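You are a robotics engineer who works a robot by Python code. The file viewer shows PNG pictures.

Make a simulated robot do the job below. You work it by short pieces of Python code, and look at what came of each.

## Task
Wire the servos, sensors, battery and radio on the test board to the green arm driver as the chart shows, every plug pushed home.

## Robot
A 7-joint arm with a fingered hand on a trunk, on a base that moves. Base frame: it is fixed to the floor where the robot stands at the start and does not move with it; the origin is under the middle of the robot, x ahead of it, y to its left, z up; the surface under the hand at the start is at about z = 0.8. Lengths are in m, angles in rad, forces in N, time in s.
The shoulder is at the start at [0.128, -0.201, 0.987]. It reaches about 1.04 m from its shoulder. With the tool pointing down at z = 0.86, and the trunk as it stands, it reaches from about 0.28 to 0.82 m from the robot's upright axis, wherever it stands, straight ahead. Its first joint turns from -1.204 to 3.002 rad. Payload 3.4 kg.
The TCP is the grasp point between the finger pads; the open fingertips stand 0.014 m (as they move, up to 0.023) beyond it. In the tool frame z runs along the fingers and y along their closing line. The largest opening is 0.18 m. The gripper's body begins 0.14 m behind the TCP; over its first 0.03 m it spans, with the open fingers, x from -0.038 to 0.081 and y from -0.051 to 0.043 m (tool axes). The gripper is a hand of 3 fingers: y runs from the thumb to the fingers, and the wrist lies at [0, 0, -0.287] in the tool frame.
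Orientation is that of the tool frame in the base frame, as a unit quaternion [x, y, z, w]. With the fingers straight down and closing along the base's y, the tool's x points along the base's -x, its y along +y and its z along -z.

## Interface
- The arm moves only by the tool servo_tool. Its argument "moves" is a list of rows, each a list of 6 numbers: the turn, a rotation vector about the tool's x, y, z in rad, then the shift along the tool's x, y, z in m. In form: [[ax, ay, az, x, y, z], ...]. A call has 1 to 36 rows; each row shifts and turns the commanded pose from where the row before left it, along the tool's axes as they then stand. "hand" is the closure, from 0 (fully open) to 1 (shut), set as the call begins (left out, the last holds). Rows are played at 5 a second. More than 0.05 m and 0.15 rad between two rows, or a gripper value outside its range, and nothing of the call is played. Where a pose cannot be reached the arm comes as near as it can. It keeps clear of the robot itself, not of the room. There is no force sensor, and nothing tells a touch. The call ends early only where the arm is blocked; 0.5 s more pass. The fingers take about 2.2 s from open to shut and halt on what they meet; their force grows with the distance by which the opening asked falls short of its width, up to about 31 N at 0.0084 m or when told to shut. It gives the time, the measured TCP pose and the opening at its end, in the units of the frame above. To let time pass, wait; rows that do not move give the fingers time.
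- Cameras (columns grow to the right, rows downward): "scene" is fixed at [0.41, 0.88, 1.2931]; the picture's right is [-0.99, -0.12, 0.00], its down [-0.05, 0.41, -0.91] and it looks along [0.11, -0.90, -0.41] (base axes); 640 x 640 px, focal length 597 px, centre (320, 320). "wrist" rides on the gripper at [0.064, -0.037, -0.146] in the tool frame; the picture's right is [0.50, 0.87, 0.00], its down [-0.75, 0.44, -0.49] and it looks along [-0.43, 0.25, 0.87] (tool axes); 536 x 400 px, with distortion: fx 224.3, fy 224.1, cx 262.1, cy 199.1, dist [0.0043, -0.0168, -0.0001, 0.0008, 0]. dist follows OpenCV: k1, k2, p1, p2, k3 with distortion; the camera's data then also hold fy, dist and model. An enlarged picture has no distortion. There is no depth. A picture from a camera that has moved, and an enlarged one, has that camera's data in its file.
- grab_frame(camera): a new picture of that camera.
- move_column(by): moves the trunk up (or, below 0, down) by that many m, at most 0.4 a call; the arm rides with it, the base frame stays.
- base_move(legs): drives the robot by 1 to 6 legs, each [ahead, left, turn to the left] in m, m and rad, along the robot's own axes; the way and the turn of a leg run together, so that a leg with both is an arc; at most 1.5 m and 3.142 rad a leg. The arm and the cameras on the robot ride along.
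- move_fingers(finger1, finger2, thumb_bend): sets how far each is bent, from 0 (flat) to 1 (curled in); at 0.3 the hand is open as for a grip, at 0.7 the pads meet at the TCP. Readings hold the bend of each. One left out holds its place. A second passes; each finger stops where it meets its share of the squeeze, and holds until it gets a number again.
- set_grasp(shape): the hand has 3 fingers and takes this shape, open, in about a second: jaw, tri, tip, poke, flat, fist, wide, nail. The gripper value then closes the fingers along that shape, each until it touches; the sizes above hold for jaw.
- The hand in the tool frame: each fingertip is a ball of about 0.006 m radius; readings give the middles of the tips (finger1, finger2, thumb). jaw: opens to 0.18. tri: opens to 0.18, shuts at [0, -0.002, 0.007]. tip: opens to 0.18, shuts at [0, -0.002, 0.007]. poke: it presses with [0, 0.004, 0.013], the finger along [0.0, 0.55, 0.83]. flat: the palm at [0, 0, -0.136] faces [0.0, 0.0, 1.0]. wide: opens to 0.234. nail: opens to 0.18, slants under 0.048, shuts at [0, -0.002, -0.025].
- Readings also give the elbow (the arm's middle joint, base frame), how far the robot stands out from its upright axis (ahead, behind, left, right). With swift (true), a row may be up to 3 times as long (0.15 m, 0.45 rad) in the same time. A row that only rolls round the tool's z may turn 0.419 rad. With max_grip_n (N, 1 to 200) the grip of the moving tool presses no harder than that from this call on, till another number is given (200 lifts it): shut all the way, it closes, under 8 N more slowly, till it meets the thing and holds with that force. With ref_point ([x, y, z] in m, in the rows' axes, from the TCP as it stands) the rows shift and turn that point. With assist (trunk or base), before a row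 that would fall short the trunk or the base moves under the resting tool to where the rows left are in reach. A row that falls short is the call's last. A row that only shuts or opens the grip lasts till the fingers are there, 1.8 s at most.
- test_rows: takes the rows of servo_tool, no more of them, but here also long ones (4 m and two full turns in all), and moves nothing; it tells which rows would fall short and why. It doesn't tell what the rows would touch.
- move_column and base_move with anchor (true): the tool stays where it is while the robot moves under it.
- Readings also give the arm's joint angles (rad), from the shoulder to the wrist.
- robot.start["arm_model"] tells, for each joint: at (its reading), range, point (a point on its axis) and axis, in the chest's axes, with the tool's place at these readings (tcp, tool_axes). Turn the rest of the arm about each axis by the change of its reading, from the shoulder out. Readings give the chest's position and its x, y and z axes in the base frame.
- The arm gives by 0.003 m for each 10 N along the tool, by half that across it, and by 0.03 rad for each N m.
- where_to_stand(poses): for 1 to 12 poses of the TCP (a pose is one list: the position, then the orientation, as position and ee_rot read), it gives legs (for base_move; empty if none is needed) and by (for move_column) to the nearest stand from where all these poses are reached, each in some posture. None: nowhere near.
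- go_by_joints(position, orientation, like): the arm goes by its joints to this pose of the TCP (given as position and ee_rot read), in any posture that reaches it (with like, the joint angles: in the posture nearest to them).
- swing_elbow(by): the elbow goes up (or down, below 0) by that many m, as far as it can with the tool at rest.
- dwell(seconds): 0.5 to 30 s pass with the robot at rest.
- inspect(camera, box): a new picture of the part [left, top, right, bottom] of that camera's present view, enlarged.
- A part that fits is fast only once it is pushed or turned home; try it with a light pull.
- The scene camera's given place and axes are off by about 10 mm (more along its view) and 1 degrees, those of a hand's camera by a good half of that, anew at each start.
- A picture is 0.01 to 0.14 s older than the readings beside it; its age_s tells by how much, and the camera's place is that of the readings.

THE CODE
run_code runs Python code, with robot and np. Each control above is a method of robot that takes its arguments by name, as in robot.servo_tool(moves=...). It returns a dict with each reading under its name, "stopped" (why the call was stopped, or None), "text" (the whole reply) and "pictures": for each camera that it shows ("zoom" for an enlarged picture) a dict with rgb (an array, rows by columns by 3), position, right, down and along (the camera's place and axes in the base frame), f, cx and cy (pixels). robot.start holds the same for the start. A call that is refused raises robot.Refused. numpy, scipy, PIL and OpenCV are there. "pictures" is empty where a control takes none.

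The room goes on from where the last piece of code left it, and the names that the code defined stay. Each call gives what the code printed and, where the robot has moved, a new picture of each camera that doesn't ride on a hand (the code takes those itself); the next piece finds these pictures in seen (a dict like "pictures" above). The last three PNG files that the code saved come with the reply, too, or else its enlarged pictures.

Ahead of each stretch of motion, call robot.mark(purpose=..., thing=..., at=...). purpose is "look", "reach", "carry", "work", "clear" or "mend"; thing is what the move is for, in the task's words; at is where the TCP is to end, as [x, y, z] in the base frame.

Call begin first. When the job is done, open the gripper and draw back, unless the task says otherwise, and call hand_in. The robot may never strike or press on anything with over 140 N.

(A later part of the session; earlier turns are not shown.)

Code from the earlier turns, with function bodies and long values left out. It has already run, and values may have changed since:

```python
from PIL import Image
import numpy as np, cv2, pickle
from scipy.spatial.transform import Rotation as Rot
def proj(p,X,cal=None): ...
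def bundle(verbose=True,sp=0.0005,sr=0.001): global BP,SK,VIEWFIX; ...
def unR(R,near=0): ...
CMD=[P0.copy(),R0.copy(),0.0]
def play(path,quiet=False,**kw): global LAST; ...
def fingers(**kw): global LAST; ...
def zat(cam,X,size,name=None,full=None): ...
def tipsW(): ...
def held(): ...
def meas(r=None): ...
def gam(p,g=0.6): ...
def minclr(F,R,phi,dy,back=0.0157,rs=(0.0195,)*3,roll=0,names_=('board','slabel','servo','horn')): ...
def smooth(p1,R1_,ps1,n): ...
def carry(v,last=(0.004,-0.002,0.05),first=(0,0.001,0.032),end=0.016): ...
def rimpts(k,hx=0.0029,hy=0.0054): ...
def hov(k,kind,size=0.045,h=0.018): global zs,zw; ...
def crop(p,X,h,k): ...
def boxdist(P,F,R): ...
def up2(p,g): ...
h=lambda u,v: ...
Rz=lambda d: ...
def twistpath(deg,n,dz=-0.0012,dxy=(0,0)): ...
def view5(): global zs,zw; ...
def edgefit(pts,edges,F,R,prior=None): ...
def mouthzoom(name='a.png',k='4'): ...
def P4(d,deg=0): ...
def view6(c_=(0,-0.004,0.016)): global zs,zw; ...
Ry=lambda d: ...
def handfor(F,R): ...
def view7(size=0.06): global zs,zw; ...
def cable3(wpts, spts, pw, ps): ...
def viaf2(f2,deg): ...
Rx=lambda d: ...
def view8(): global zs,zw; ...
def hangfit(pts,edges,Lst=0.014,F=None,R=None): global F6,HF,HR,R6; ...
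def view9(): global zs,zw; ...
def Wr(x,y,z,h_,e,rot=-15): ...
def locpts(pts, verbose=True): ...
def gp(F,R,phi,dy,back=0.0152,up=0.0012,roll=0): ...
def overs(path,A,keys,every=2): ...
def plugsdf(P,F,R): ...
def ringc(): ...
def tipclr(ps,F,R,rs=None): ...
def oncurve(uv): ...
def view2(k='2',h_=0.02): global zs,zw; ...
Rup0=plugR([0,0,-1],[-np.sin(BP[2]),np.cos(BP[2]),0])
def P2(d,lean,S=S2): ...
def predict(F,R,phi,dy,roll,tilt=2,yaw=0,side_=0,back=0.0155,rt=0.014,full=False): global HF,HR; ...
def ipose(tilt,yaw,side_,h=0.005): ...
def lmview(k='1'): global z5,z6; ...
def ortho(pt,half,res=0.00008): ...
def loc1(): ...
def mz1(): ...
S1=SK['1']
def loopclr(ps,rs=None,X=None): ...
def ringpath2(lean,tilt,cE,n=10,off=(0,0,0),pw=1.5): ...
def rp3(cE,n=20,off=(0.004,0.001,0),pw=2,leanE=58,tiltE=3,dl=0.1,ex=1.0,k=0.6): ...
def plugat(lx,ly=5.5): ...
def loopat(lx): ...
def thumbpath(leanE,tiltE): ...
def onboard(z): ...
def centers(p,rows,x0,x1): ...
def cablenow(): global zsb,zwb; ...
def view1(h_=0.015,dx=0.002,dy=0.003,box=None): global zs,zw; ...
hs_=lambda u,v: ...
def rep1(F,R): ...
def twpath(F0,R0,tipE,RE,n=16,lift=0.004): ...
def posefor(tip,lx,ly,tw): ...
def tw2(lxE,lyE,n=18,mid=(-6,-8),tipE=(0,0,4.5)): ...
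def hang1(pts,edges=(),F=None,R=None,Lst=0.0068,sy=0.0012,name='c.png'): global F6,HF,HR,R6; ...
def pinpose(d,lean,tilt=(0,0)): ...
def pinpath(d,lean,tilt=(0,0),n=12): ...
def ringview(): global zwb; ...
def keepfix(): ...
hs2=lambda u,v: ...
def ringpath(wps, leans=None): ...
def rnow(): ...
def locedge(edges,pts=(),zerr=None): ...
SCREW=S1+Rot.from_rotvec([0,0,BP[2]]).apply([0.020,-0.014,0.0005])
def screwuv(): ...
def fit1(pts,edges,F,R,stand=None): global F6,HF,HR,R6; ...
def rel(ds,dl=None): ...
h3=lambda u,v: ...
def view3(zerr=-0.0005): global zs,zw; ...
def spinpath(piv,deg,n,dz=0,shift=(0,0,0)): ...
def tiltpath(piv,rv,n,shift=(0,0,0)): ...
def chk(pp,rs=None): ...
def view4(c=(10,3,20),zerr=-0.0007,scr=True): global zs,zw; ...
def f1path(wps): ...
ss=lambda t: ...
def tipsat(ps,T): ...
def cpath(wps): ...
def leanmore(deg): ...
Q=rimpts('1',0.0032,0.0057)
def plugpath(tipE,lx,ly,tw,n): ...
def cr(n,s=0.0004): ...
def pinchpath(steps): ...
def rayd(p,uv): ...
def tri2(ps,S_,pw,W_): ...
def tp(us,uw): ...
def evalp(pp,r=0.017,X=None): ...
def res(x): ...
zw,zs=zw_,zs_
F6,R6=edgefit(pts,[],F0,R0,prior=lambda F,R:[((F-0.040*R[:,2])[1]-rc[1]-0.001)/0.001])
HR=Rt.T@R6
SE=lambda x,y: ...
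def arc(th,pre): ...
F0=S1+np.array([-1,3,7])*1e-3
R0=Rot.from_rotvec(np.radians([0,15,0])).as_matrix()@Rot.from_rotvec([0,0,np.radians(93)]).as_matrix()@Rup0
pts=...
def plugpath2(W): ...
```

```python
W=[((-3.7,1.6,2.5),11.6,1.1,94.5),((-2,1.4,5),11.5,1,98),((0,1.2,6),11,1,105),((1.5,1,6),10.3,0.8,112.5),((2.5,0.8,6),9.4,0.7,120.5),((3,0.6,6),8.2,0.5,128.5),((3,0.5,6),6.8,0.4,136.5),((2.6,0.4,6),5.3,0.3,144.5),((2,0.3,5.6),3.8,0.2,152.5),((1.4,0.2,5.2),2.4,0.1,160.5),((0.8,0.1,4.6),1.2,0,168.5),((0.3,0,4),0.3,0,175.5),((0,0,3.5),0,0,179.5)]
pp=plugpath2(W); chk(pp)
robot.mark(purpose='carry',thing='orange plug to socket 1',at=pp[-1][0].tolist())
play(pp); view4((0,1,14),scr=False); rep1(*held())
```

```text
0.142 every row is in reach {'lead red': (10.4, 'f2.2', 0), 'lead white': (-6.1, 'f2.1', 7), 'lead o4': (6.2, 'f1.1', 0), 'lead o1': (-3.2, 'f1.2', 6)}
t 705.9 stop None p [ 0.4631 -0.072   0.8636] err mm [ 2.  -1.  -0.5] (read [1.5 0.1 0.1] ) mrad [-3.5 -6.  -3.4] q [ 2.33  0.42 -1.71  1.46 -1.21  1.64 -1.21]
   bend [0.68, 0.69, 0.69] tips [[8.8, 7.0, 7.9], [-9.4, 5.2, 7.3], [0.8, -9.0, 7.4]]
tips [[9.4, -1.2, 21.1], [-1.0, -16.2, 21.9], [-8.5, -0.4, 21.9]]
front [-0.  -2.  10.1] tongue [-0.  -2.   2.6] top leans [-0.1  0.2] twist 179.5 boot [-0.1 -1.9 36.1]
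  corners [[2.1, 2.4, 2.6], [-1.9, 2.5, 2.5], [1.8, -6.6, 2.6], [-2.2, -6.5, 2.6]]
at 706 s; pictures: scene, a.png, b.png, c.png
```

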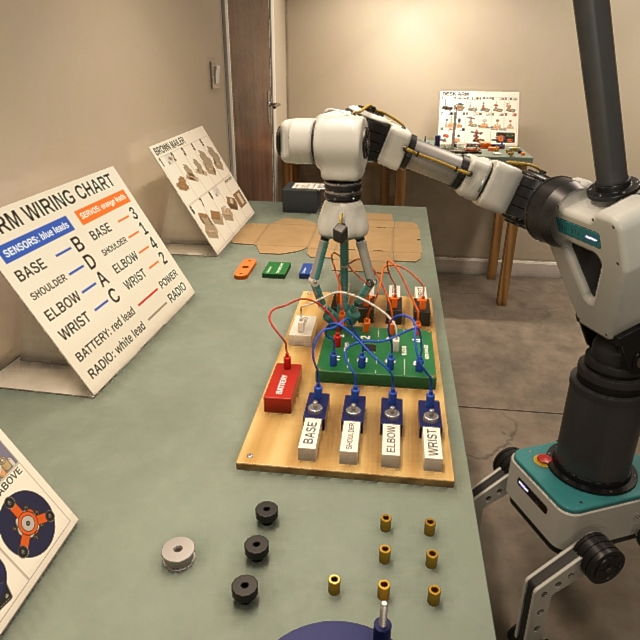

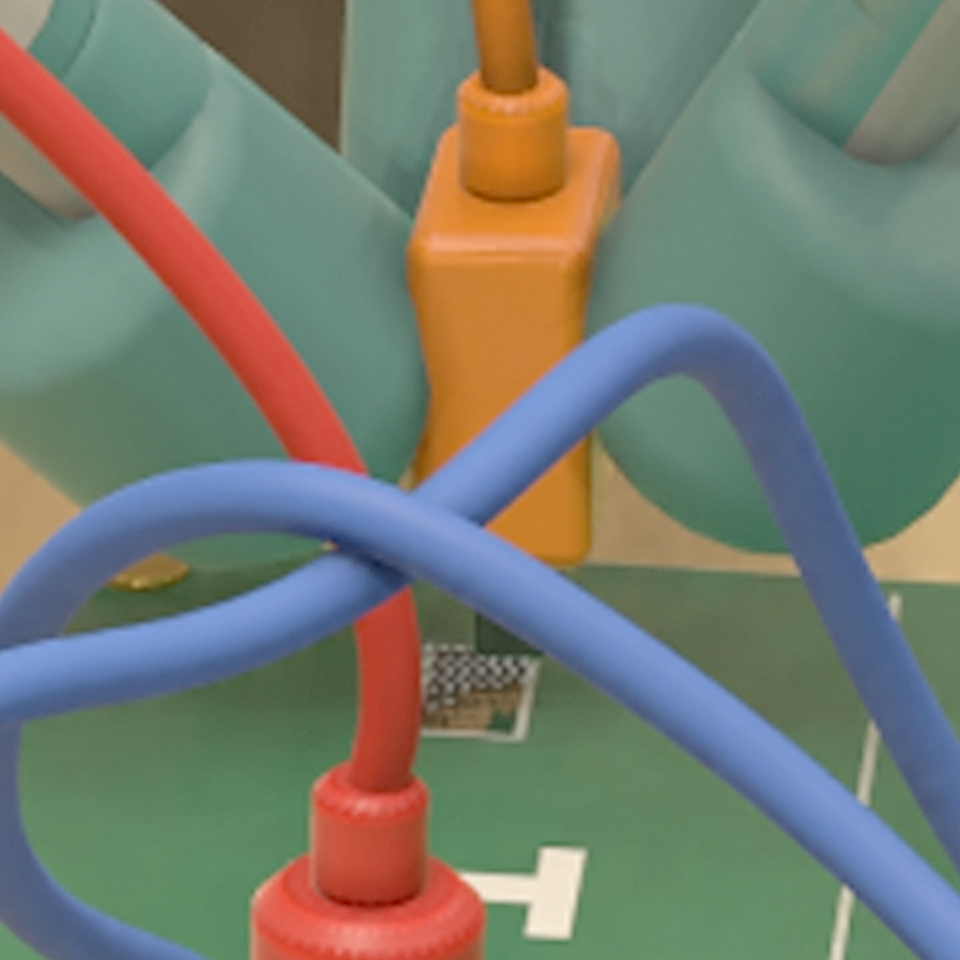

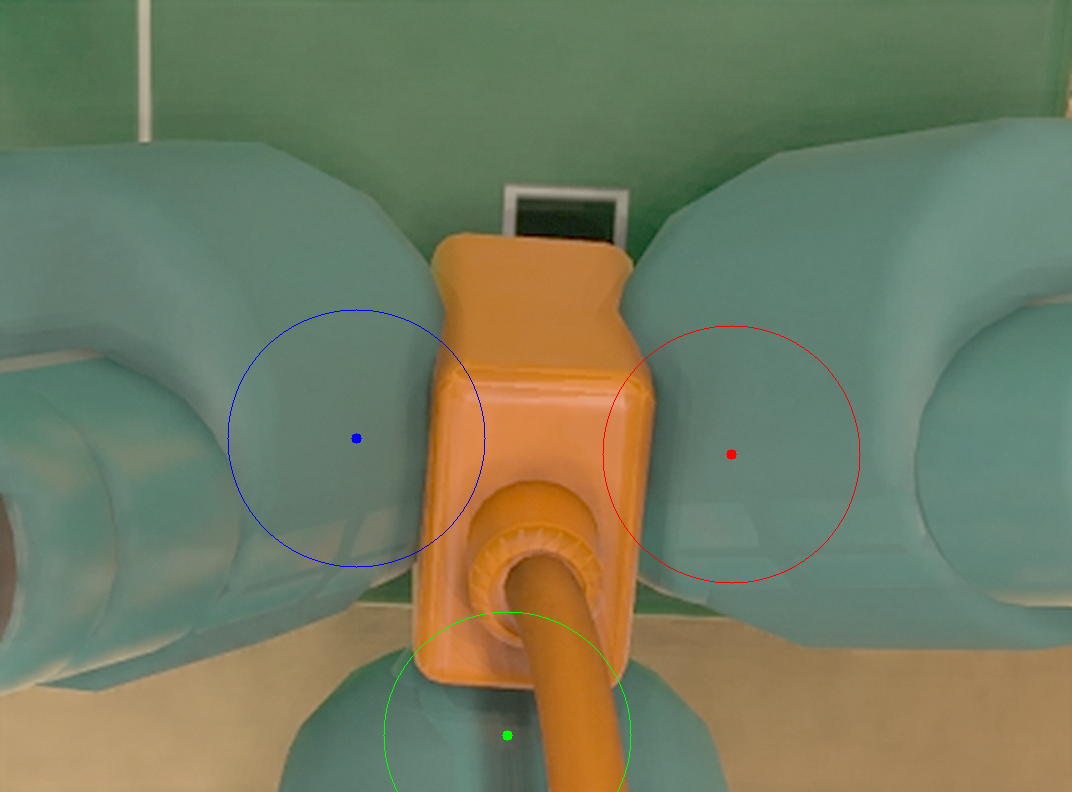

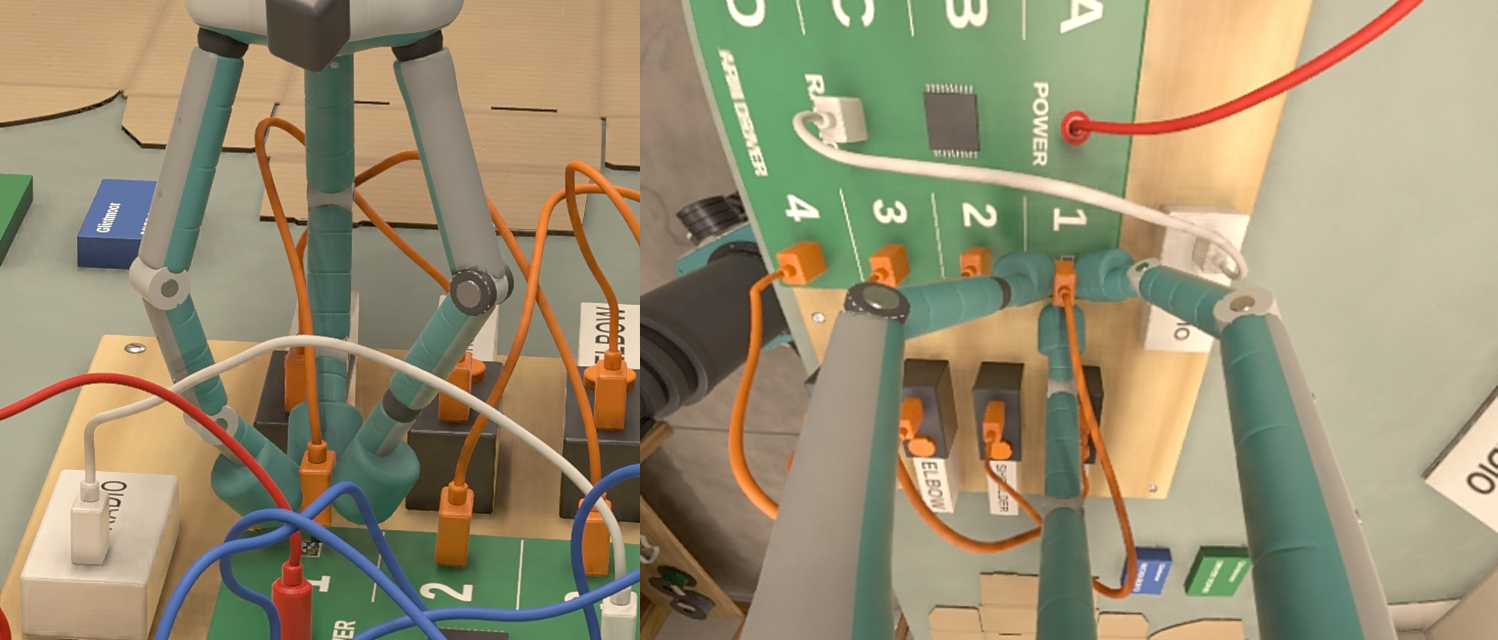

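```python
locedge([],[(zw,Q[0],h(504,184)),(zw,Q[1],h(630,190))],zerr=-0.0003)
F0,R0=held(); rep1(F0,R0)
pts=[('w',cr('rt1'),h(438,376)),('w',cr('rb1'),h(651,384)),('w',cr('rt2'),h(420,675)),('w',cr('rb2'),h(619,682)),('w',cr('ft1'),h(443,238)),('w',cr('fb1'),h(626,249)),('w',[0,0,-0.0255],h(536,588)),
     ('s',cr('rb1'),h3(415,254)),('s',cr('rt1'),h3(582,259)),('s',cr('rt2'),h3(613,134)),('s',cr('rb2'),h3(447,128)),('s',[0,0,-0.026],h3(513,90)),('s',cr('ft1'),h3(584,560)),('s',[-0.0045,-0.002,0.0073],h3(475,653))]
fit1(pts,[('s','rt1','ft1',h3(590,450))],F0,R0)
print(np.round((tipsW()-S1)*1e3,1).tolist())
```

```text
fix [-1.1 -0.9 -0.7  1.1 -1.3 -0.3] [ 0.07  0.01 -0.1  -0.04 -0.04] true err [ 0.7  0.2 -0.4]
front [-1.4 -0.7 10.2] tongue [-1.4 -0.8  2.7] top leans [-0.1  0.2] twist 179.5 boot [-1.5 -0.7 36.2]
  corners [[0.7, 3.7, 2.7], [-3.3, 3.8, 2.6], [0.4, -5.3, 2.7], [-3.6, -5.2, 2.7]]
res [ 0.8  0.  -1.5 -0.1  1.1 -0.1 -0.8 -0.2  0.3  0.4 -1.3  0.2 -0.1 -0.2  1.  -0.2 -0.5 -0.2 -0.9  0.   0.7  0.1  0.1 -0.5 -0.4 -0.   0.2  0.6 -0.4]
front [-2.2 -0.8 10.9] tongue [-2.5 -1.1  3.4] top leans [1.9 2.7] twist 179.7 boot [-1.4  0.4 36.9]
  corners [[-0.3, 3.3, 3.2], [-4.3, 3.4, 3.3], [-0.6, -5.7, 3.6], [-4.6, -5.6, 3.7]]
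tips in plug [[-0.6, -9.9, -10.6], [14.7, 0.1, -10.4], [-0.9, 8.0, -10.9]] ringc in plug [  4.4  -0.9 -10.6]
[[8.0, 0.1, 21.1], [-2.4, -15.0, 22.0], [-9.8, 0.9, 22.0]]
at 706 s; pictures: a.png
```

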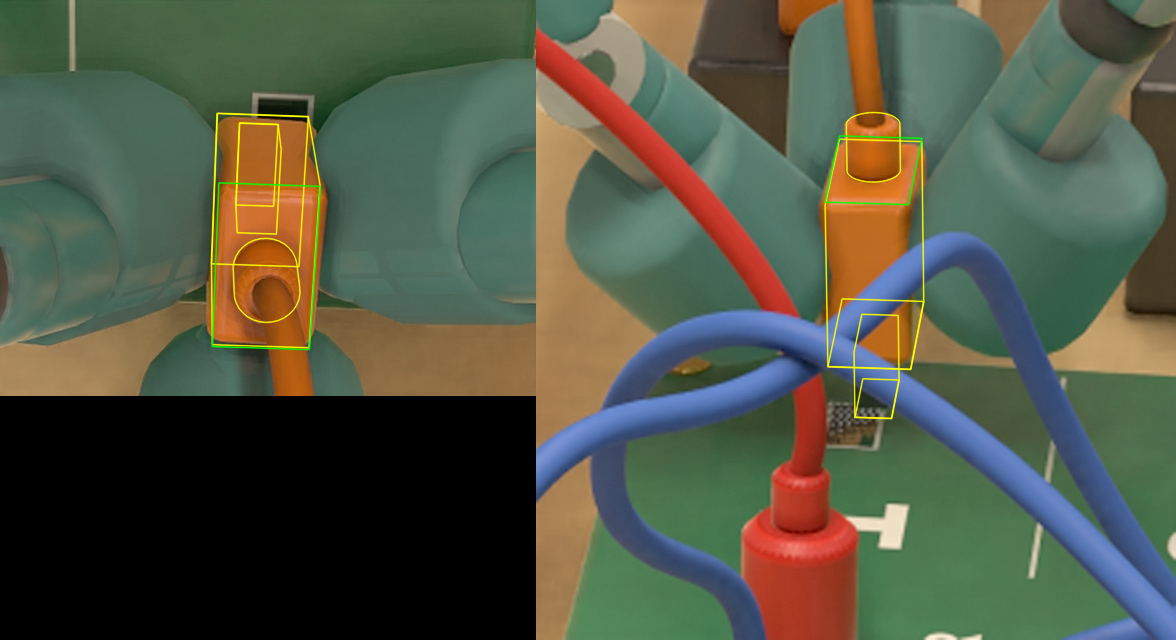

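```python
pp=rel([(1.2,0.55,-0.8),(2.2,1.0,-1.8),(2.2,1.0,-2.3)])
robot.mark(purpose='carry',thing='orange plug to socket 1',at=pp[-1][0].tolist())
play(pp); view4((0,1,14),scr=False)
```

```text
t 706.9 stop None p [ 0.465  -0.0702  0.8602] err mm [ 1.7 -0.2 -1.6] (read [ 2.9  0.6 -0.4] ) mrad [-4.2 -4.4 -2.8] q [ 2.32  0.42 -1.71  1.45 -1.22  1.64 -1.22]
   bend [0.68, 0.69, 0.69] tips [[8.8, 7.0, 7.9], [-9.4, 5.2, 7.3], [0.8, -9.0, 7.4]]
tips [[11.3, 0.6, 17.7], [0.9, -14.4, 18.6], [-6.6, 1.4, 18.5]]
at 707 s; pictures: scene, a.png, b.png, c.png
```

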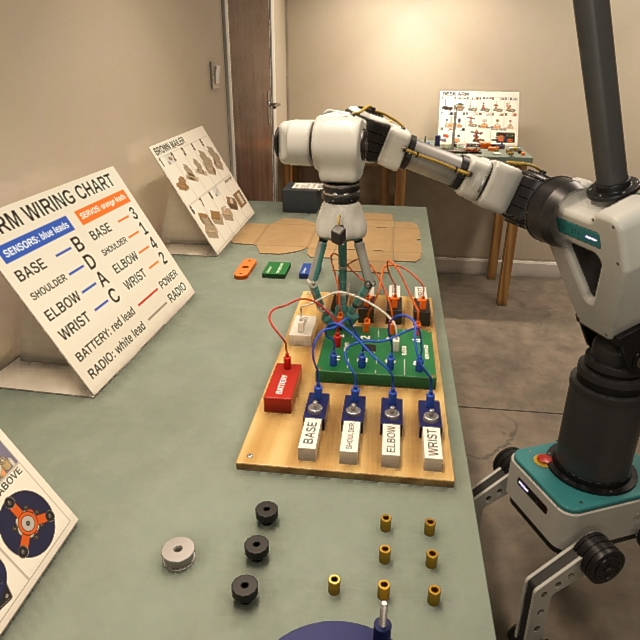

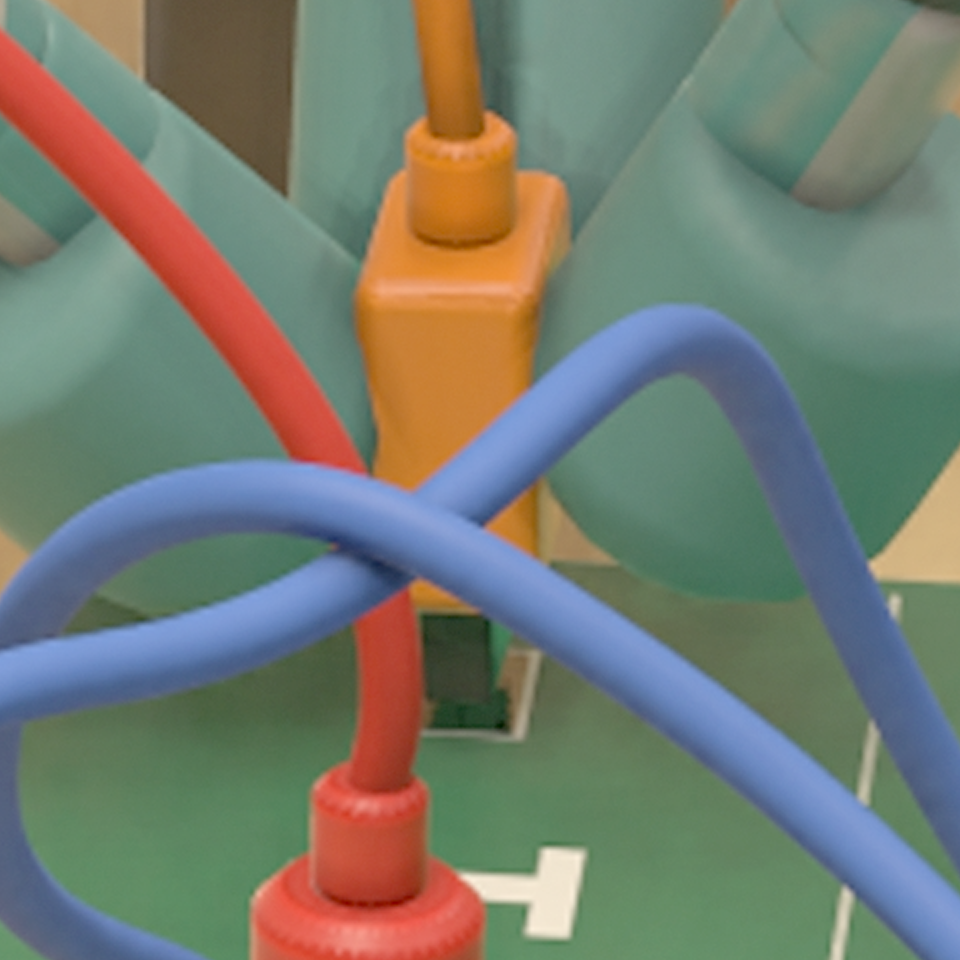

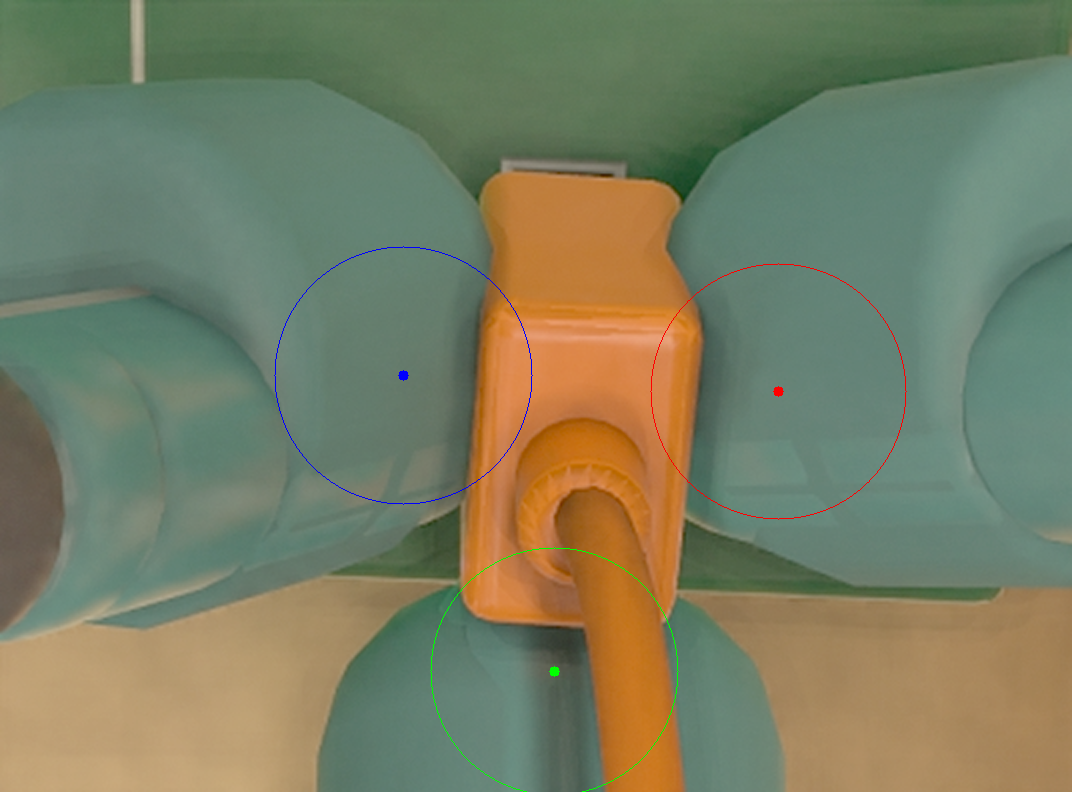

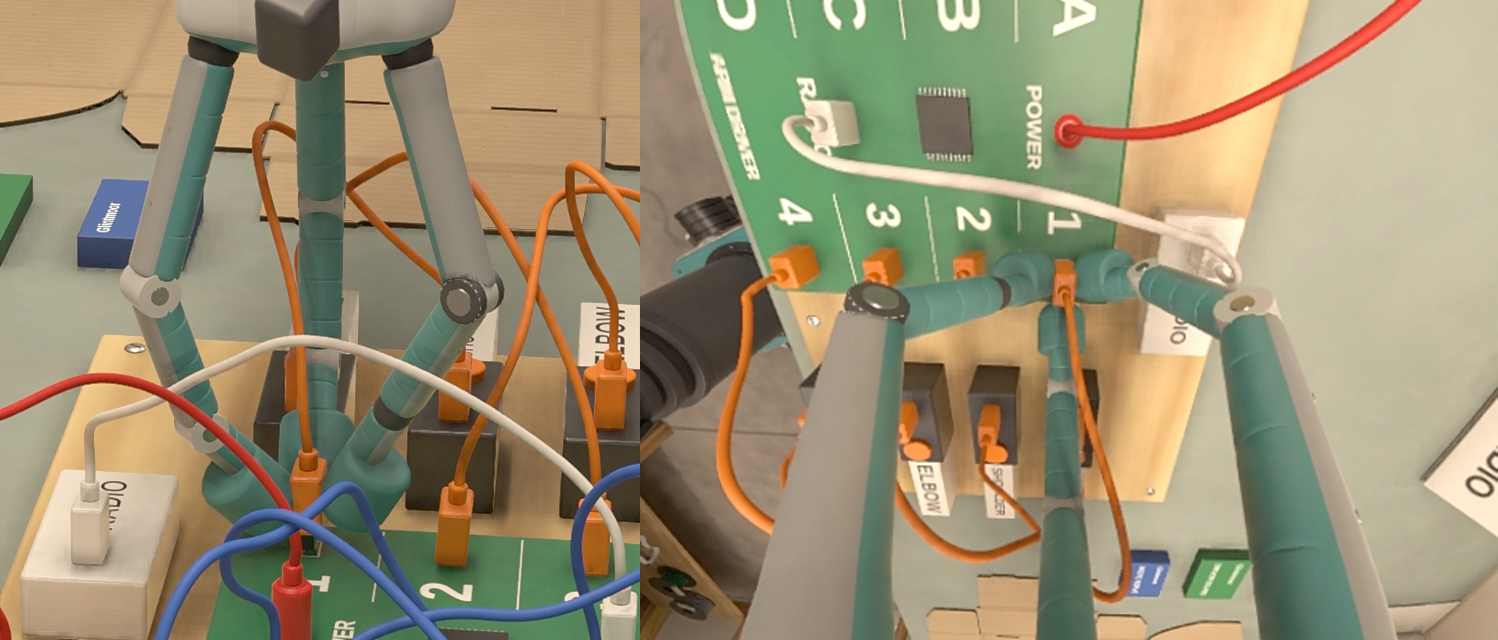

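```python
pp=rel([(-0.7,0,-0.2),(-0.7,0,-1.5),(-0.7,0,-3.0),(-0.7,0,-4.2)])
robot.mark(purpose='work',thing='orange plug into socket 1',at=pp[-1][0].tolist())
play(pp); view4((0,1,14),scr=False)
```

```text
t 707.9 stop None p [ 0.4643 -0.07    0.8578] err mm [ 1.7 -0.1  0.2] (read [1.7 1.1 2.2] ) mrad [-3.4 -4.1 -4.1] q [ 2.32  0.42 -1.71  1.46 -1.22  1.63 -1.22]
   bend [0.68, 0.69, 0.69] tips [[8.8, 7.0, 7.9], [-9.4, 5.2, 7.3], [0.8, -9.0, 7.4]]
tips [[10.6, 0.7, 15.2], [0.1, -14.3, 16.1], [-7.3, 1.5, 16.1]]
at 708 s; pictures: scene, a.png, b.png, c.png
```

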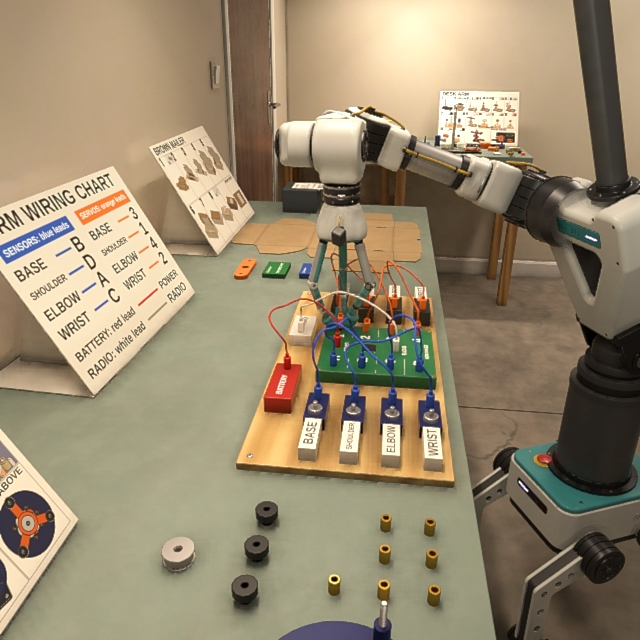

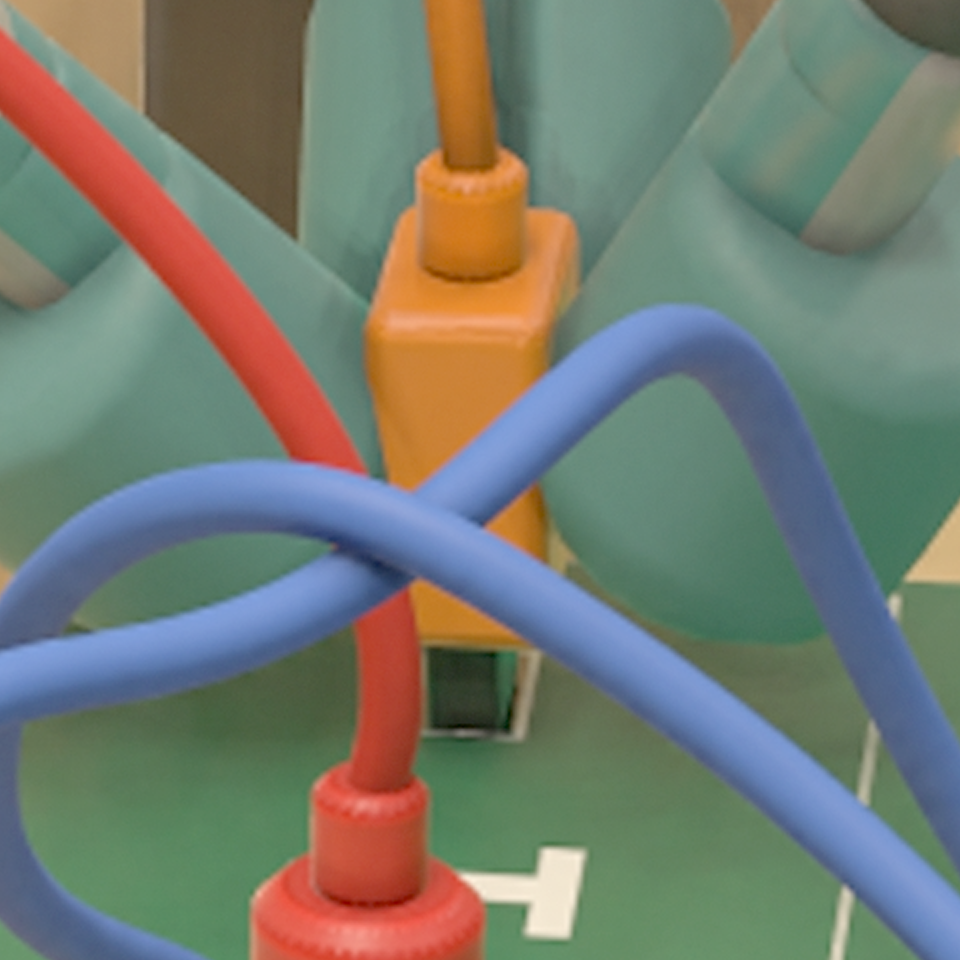

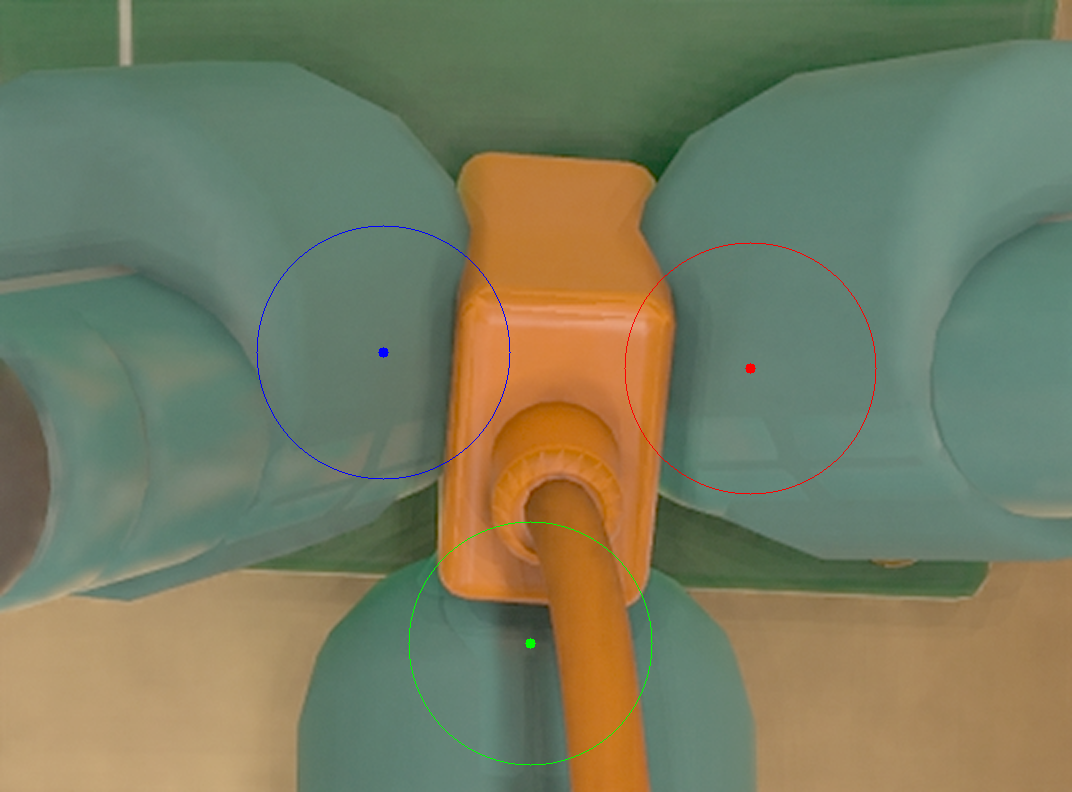

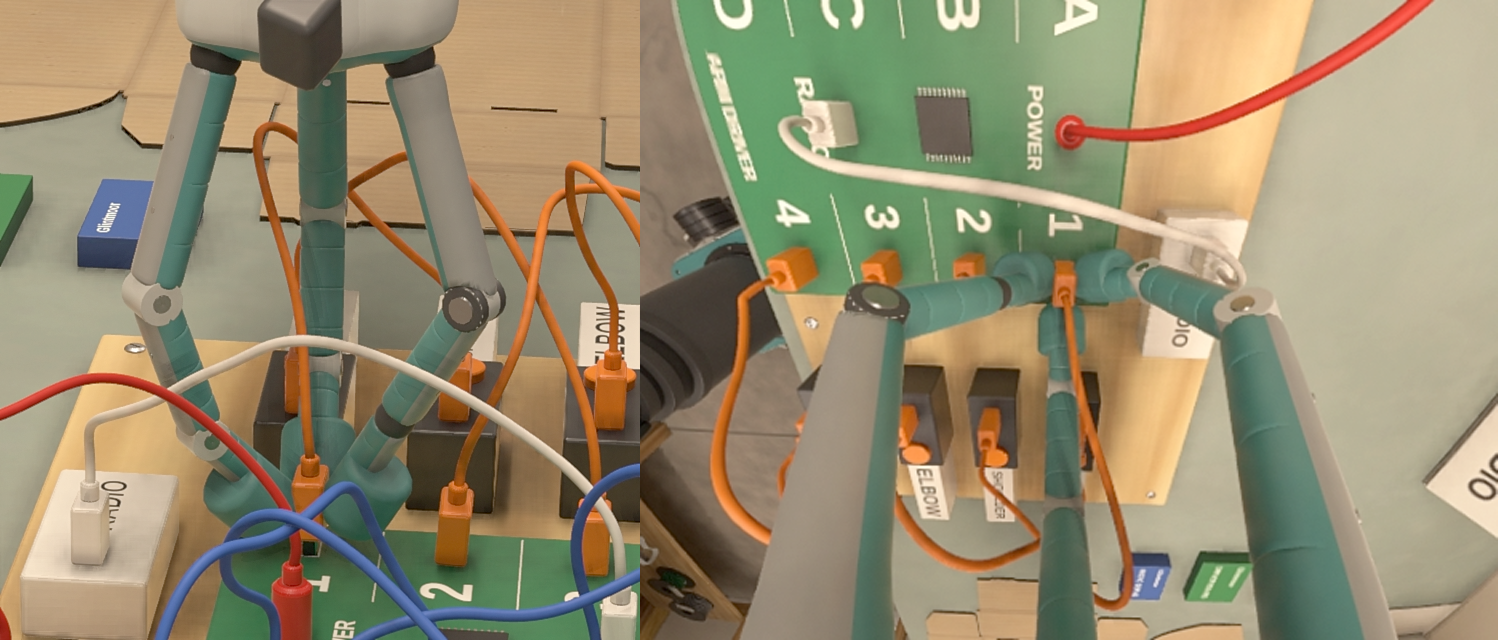

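```python
z=zat('scene',S1+[0,0.003,0.002],0.02); im=gam(z,0.6)['rgb']; u,v=proj(z,S1+[0,0.003,0.002]).astype(int)
c=cv2.resize(im[v-60:v+60,u-60:u+60],None,fx=8,fy=8,interpolation=cv2.INTER_CUBIC).copy()
for q in list(rimpts('1',0.0032,0.0057))+list(rimpts('1',0.0026,0.0051)):
    a,b=(proj(z,q)-[u-60,v-60])*8; cv2.circle(c,(int(a),int(b)),3,(255,255,0),-1)
Image.fromarray(c).save('c.png')
locedge([],[(zw,SCREW,h(0,0))][:0],zerr=0.0015)
F0,R0=held()
pts=[('w',cr('rt1'),h(463,298)),('w',cr('rb1'),h(672,306)),('w',cr('rt2'),h(446,591)),('w',cr('rb2'),h(642,600)),('w',cr('ft1'),h(468,157)),('w',cr('fb1'),h(648,168)),('w',[0,0,-0.0255],h(557,508)),
     ('s',cr('rb1'),h3(373,330)),('s',cr('rt1'),h3(541,335)),('s',cr('rt2'),h3(572,215)),('s',cr('rb2'),h3(405,209)),('s',[0,0,-0.026],h3(472,170))]
print(np.round(proj(zw,SCREW)*2),[np.round(proj(zw,q)*2) for q in Q])
```

```text
fix [-0.   0.5 -1.  -0.5 -0.   0. ] [-0.07] true err [ 1.7 -0.2  1.3]
[890. 506.] [array([479., 144.]), array([602., 149.]), array([591., 351.]), array([472., 346.])]
at 708 s; pictures: c.png
```

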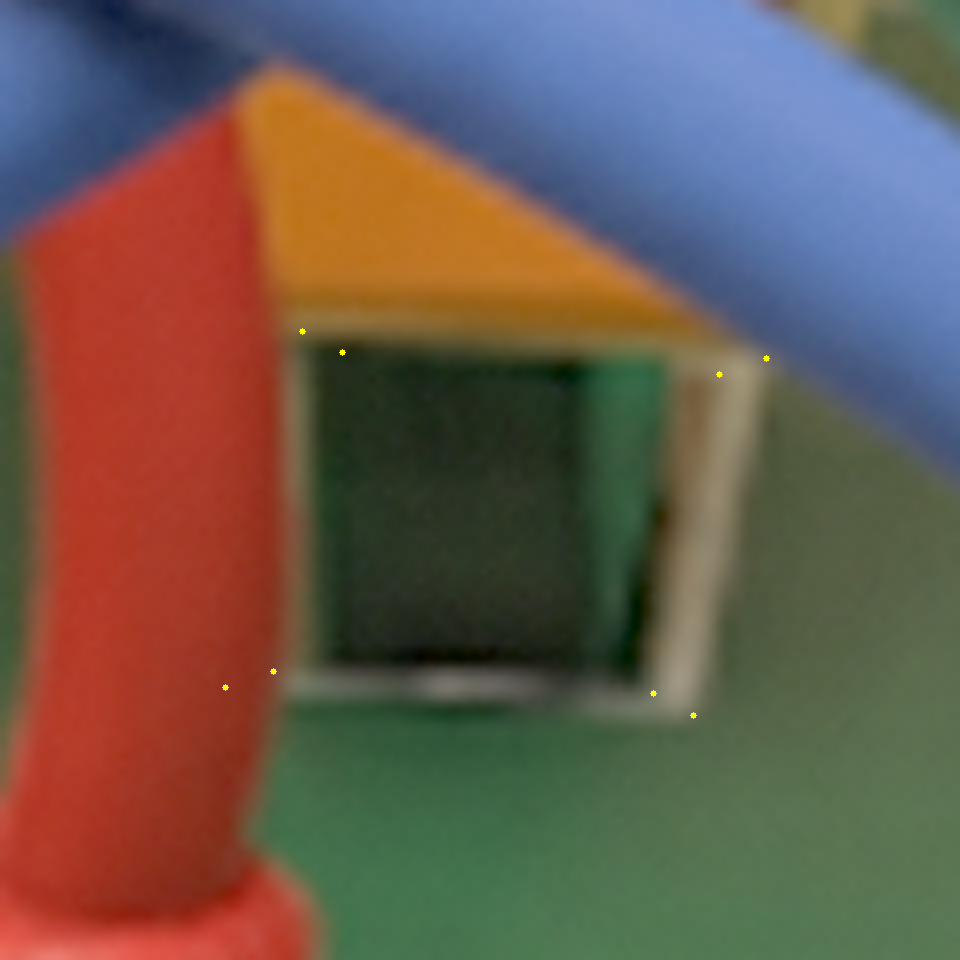

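```python
pp=rel([(-0.1,0,-1.7),(-0.2,0,-3.5),(-0.3,0,-5.2)])
robot.mark(purpose='work',thing='orange plug into socket 1',at=pp[-1][0].tolist())
play(pp); view4((0,1,14),scr=False)
```

```text
t 708.9 stop None p [ 0.4638 -0.0694  0.8552] err mm [1.5 0.5 2.8] (read [1.7 0.4 5. ] ) mrad [-1.3 -6.3 -3.8] q [ 2.31  0.42 -1.71  1.46 -1.22  1.63 -1.22]
   bend [0.68, 0.68, 0.69] tips [[8.1, 7.6, 7.1], [-9.4, 5.2, 7.3], [0.8, -9.0, 7.4]]
tips [[10.3, 0.4, 13.5], [-0.3, -13.7, 13.5], [-7.7, 2.2, 13.5]]
at 709 s; pictures: scene, a.png, b.png, c.png
```

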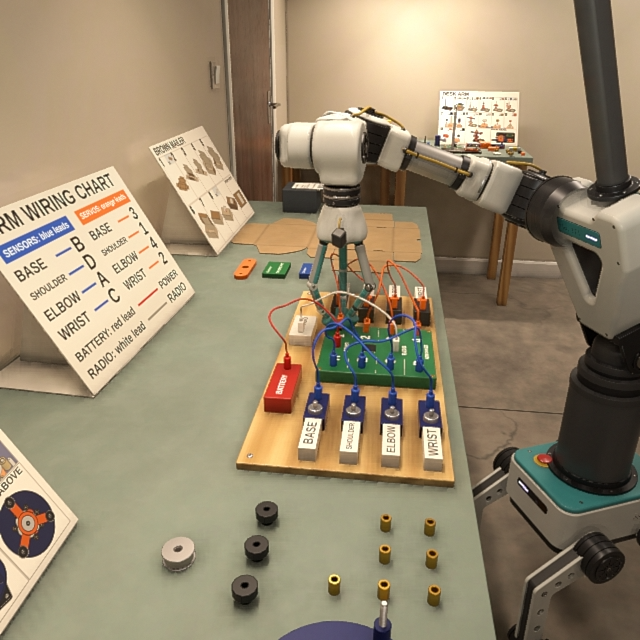

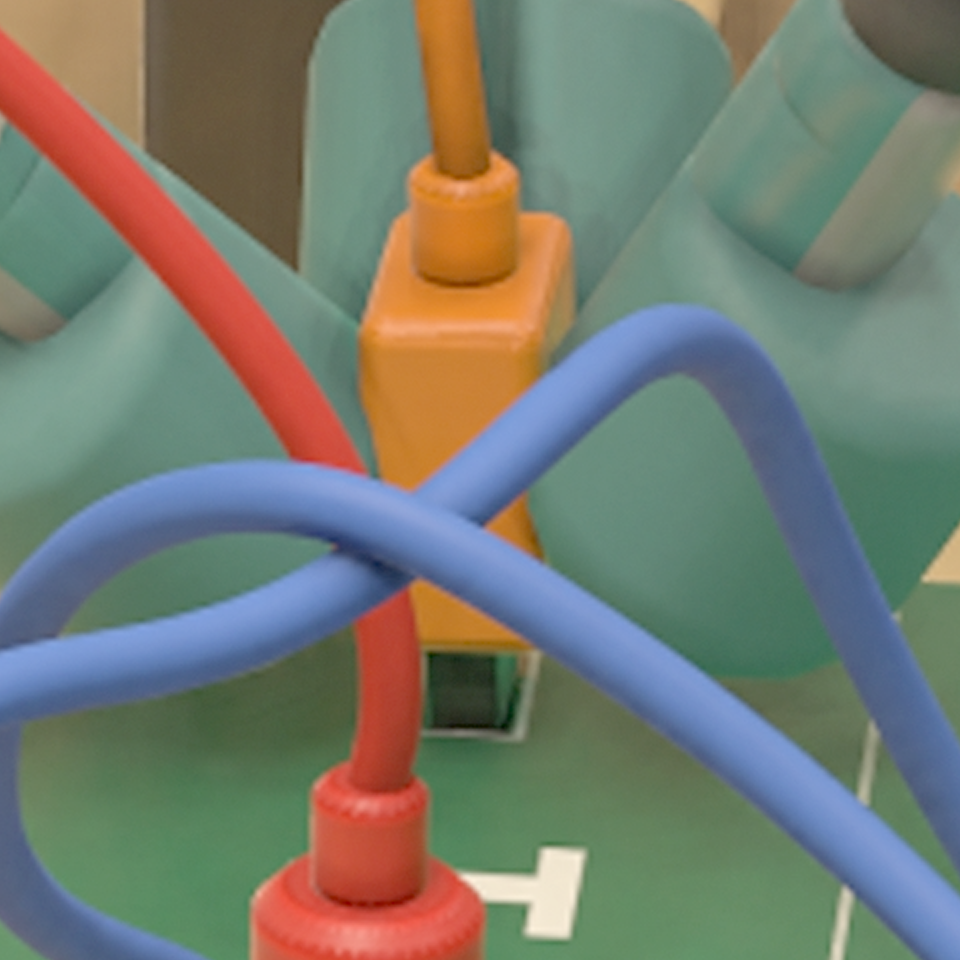

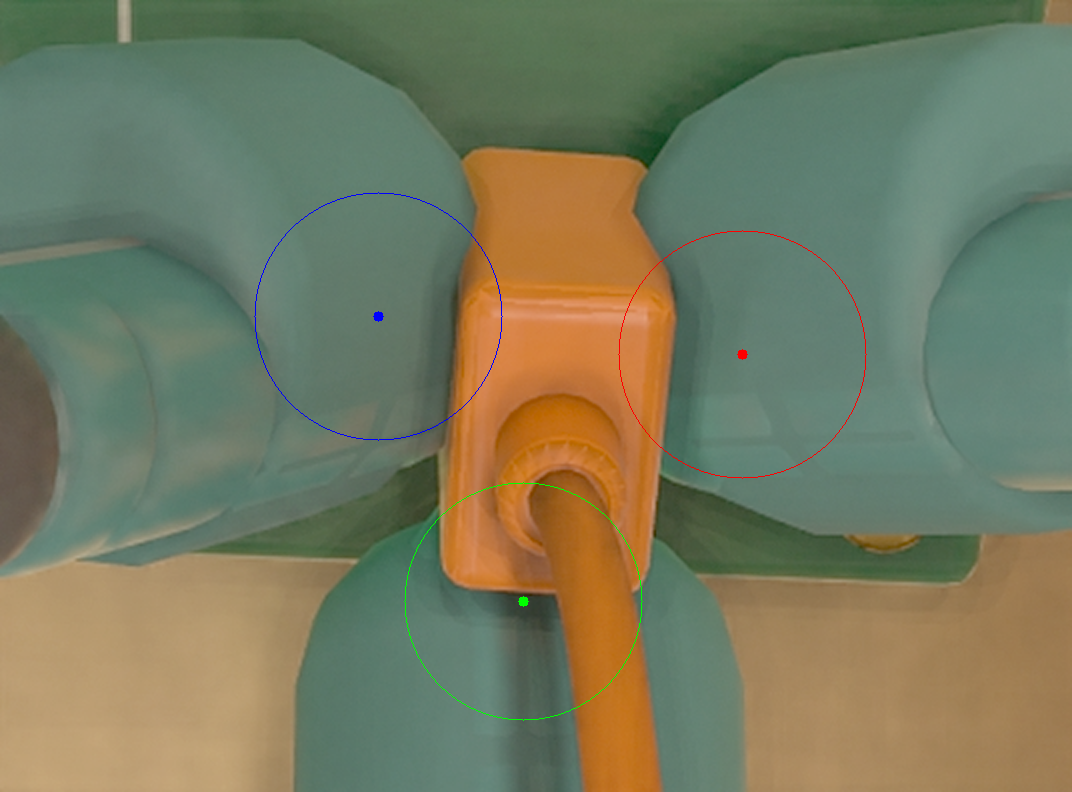

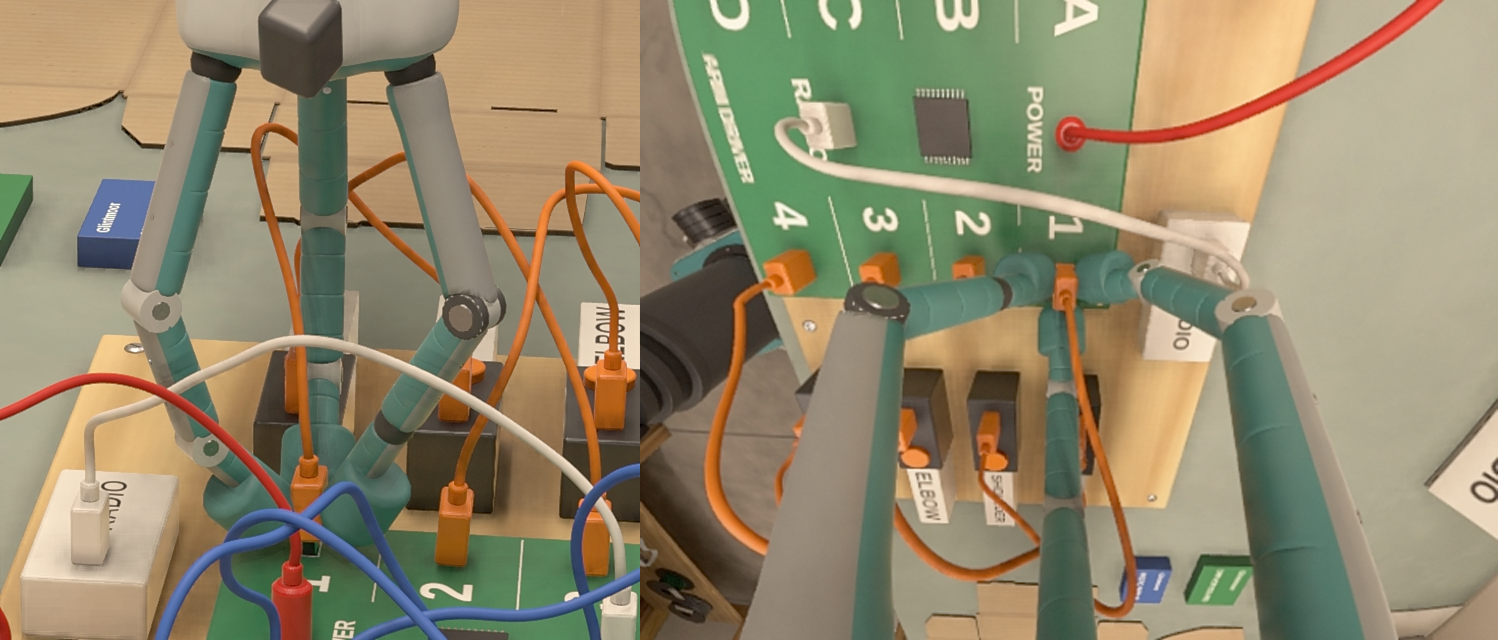

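```python
SEd=[S1+np.array(p)*1e-3 for p in [(-30,-20.3,0),(20,-21.5,0)]]
locedge([],[(zw,SCREW,h(882,507))],zerr=0.004)
F0=S1+[0,0.0003,0.006]; R0=Rot.from_rotvec([0,0,np.radians(177)]).as_matrix()@Rup0
pts=[('w',cr('rt1'),h(463,294)),('w',cr('rb1'),h(672,302)),('w',cr('rt2'),h(447,581)),('w',cr('rb2'),h(641,589)),('w',cr('ft1'),h(471,153)),('w',cr('fb1'),h(641,162)),('w',[0,0,-0.0255],h(561,500)),
     ('s',cr('rb1'),h3(367,335)),('s',cr('rt1'),h3(535,341)),('s',cr('rt2'),h3(565,219)),('s',cr('rb2'),h3(401,213)),('s',[0,0,-0.026],h3(465,174))]
fit1(pts,[('s','fb1','ft1',h3(470,650)),('s',[-0.0045,-0.002,0],[-0.0045,-0.002,0.0073],h3(427,690)),('s',[-0.0045,0.002,0],[-0.0045,0.002,0.0073],h3(496,690)),('s',[0.0045,0.002,0],[0.0045,0.002,0.0073],h3(518,660))],F0,R0)
a=proj(zw,S1+[0,0.008,0.026])-proj(zw,S1+[0,0,0.026]+0.008*np.array([-np.sin(BP[2]),np.cos(BP[2]),0])*-1)
dirY=np.array([-np.sin(BP[2]),np.cos(BP[2]),0]); a=proj(zw,S1+[0,0,0.026]+0.008*dirY)-proj(zw,S1+[0,0,0.026]-0.008*dirY); print('aligned slant',np.degrees(np.arctan2(a[0],-a[1])))
b=proj(zs,S1+[0,0,0.026]-0.008*dirY)-proj(zs,S1+[0,0,0.026]+0.008*dirY); print(b*2)
```

```text
fix [ 0.1  0.1 -1.1  0.   0.2 -0. ] [ 0.   -0.01 -0.07] true err [1.7 0.9 3.8]
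res [ 1.  -0.  -1.4  0.   0.9 -0.2 -1.1 -0.2  0.3  0.2 -0.9  0.2 -0.2 -0.1  0.7 -0.1 -1.  -0.2 -0.9  0.1  0.6  0.2 -0.2 -0.5 -0.1 -0.2  0.  -0.1]
front [0.4 0.6 6.2] tongue [ 0.1  0.4 -1.3] top leans [1.9 1.6] twist 178.5 boot [ 1.3  1.3 32.2]
  corners [[2.4, 4.8, -1.5], [-1.6, 5.0, -1.3], [1.9, -4.2, -1.2], [-2.1, -4.0, -1.1]]
tips in plug [[-0.5, -9.8, -8.6], [14.1, 0.1, -7.9], [-1.3, 8.3, -8.1]] ringc in plug [ 3.9 -0.5 -8.2]
aligned slant 2.7278467496270298
[  26.3174 -120.5653]
at 709 s; pictures: a.png
```

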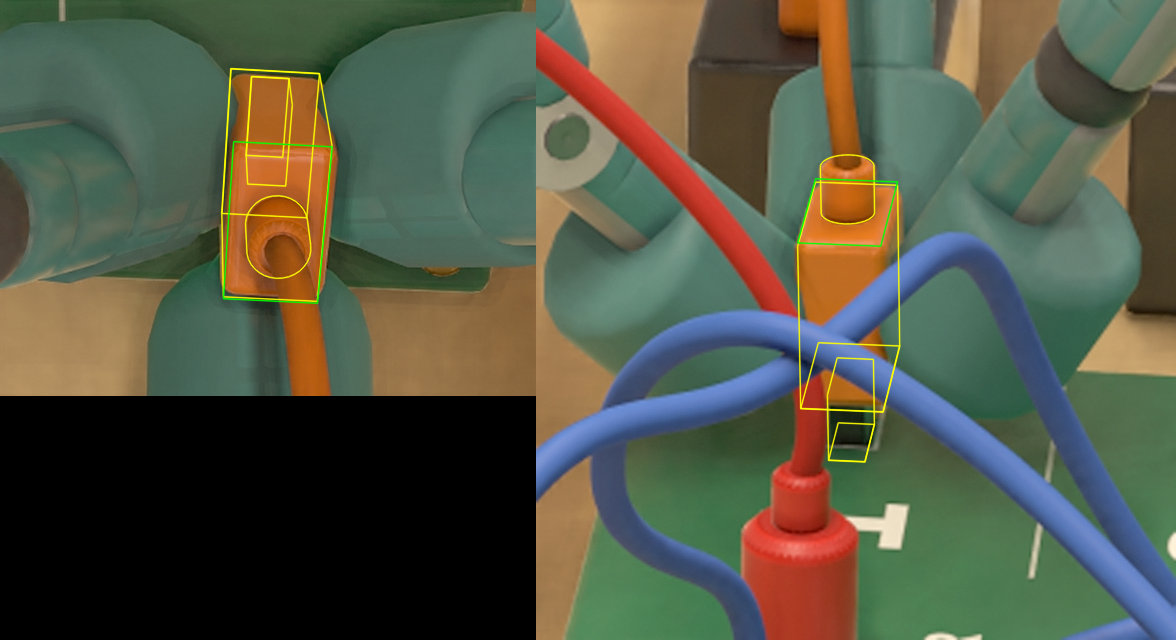

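```python
P,Rt=meas(); pp=spinpath((0,0,13),1.3,1,dz=2.2,shift=(-0.5,-0.4,0))
robot.mark(purpose='work',thing='orange plug into socket 1',at=pp[-1][0].tolist())
play(pp,max_grip_n=20,quiet=True)
fingers(finger1=0.698,finger2=0.692,thumb_bend=0.698); view4((0,1,14),scr=False)
```

```text
t 711.3 stop None p [ 0.4638 -0.0702  0.8539] err mm [ 1.9  0.2 -0.7] (read [ 2.9  1.9 -0.3] ) mrad [-4.  -4.5 -0.9] q [ 2.31  0.42 -1.71  1.46 -1.23  1.63 -1.24]
   bend [0.69, 0.69, 0.69] tips [[8.1, 4.4, 5.9], [-9.1, 3.4, 5.8], [0.1, -12.9, 9.0]]
tips [[7.3, 1.5, 13.4], [-1.5, -13.3, 13.8], [-11.7, 2.4, 10.7]]
at 712 s; pictures: scene, a.png, b.png, c.png
```

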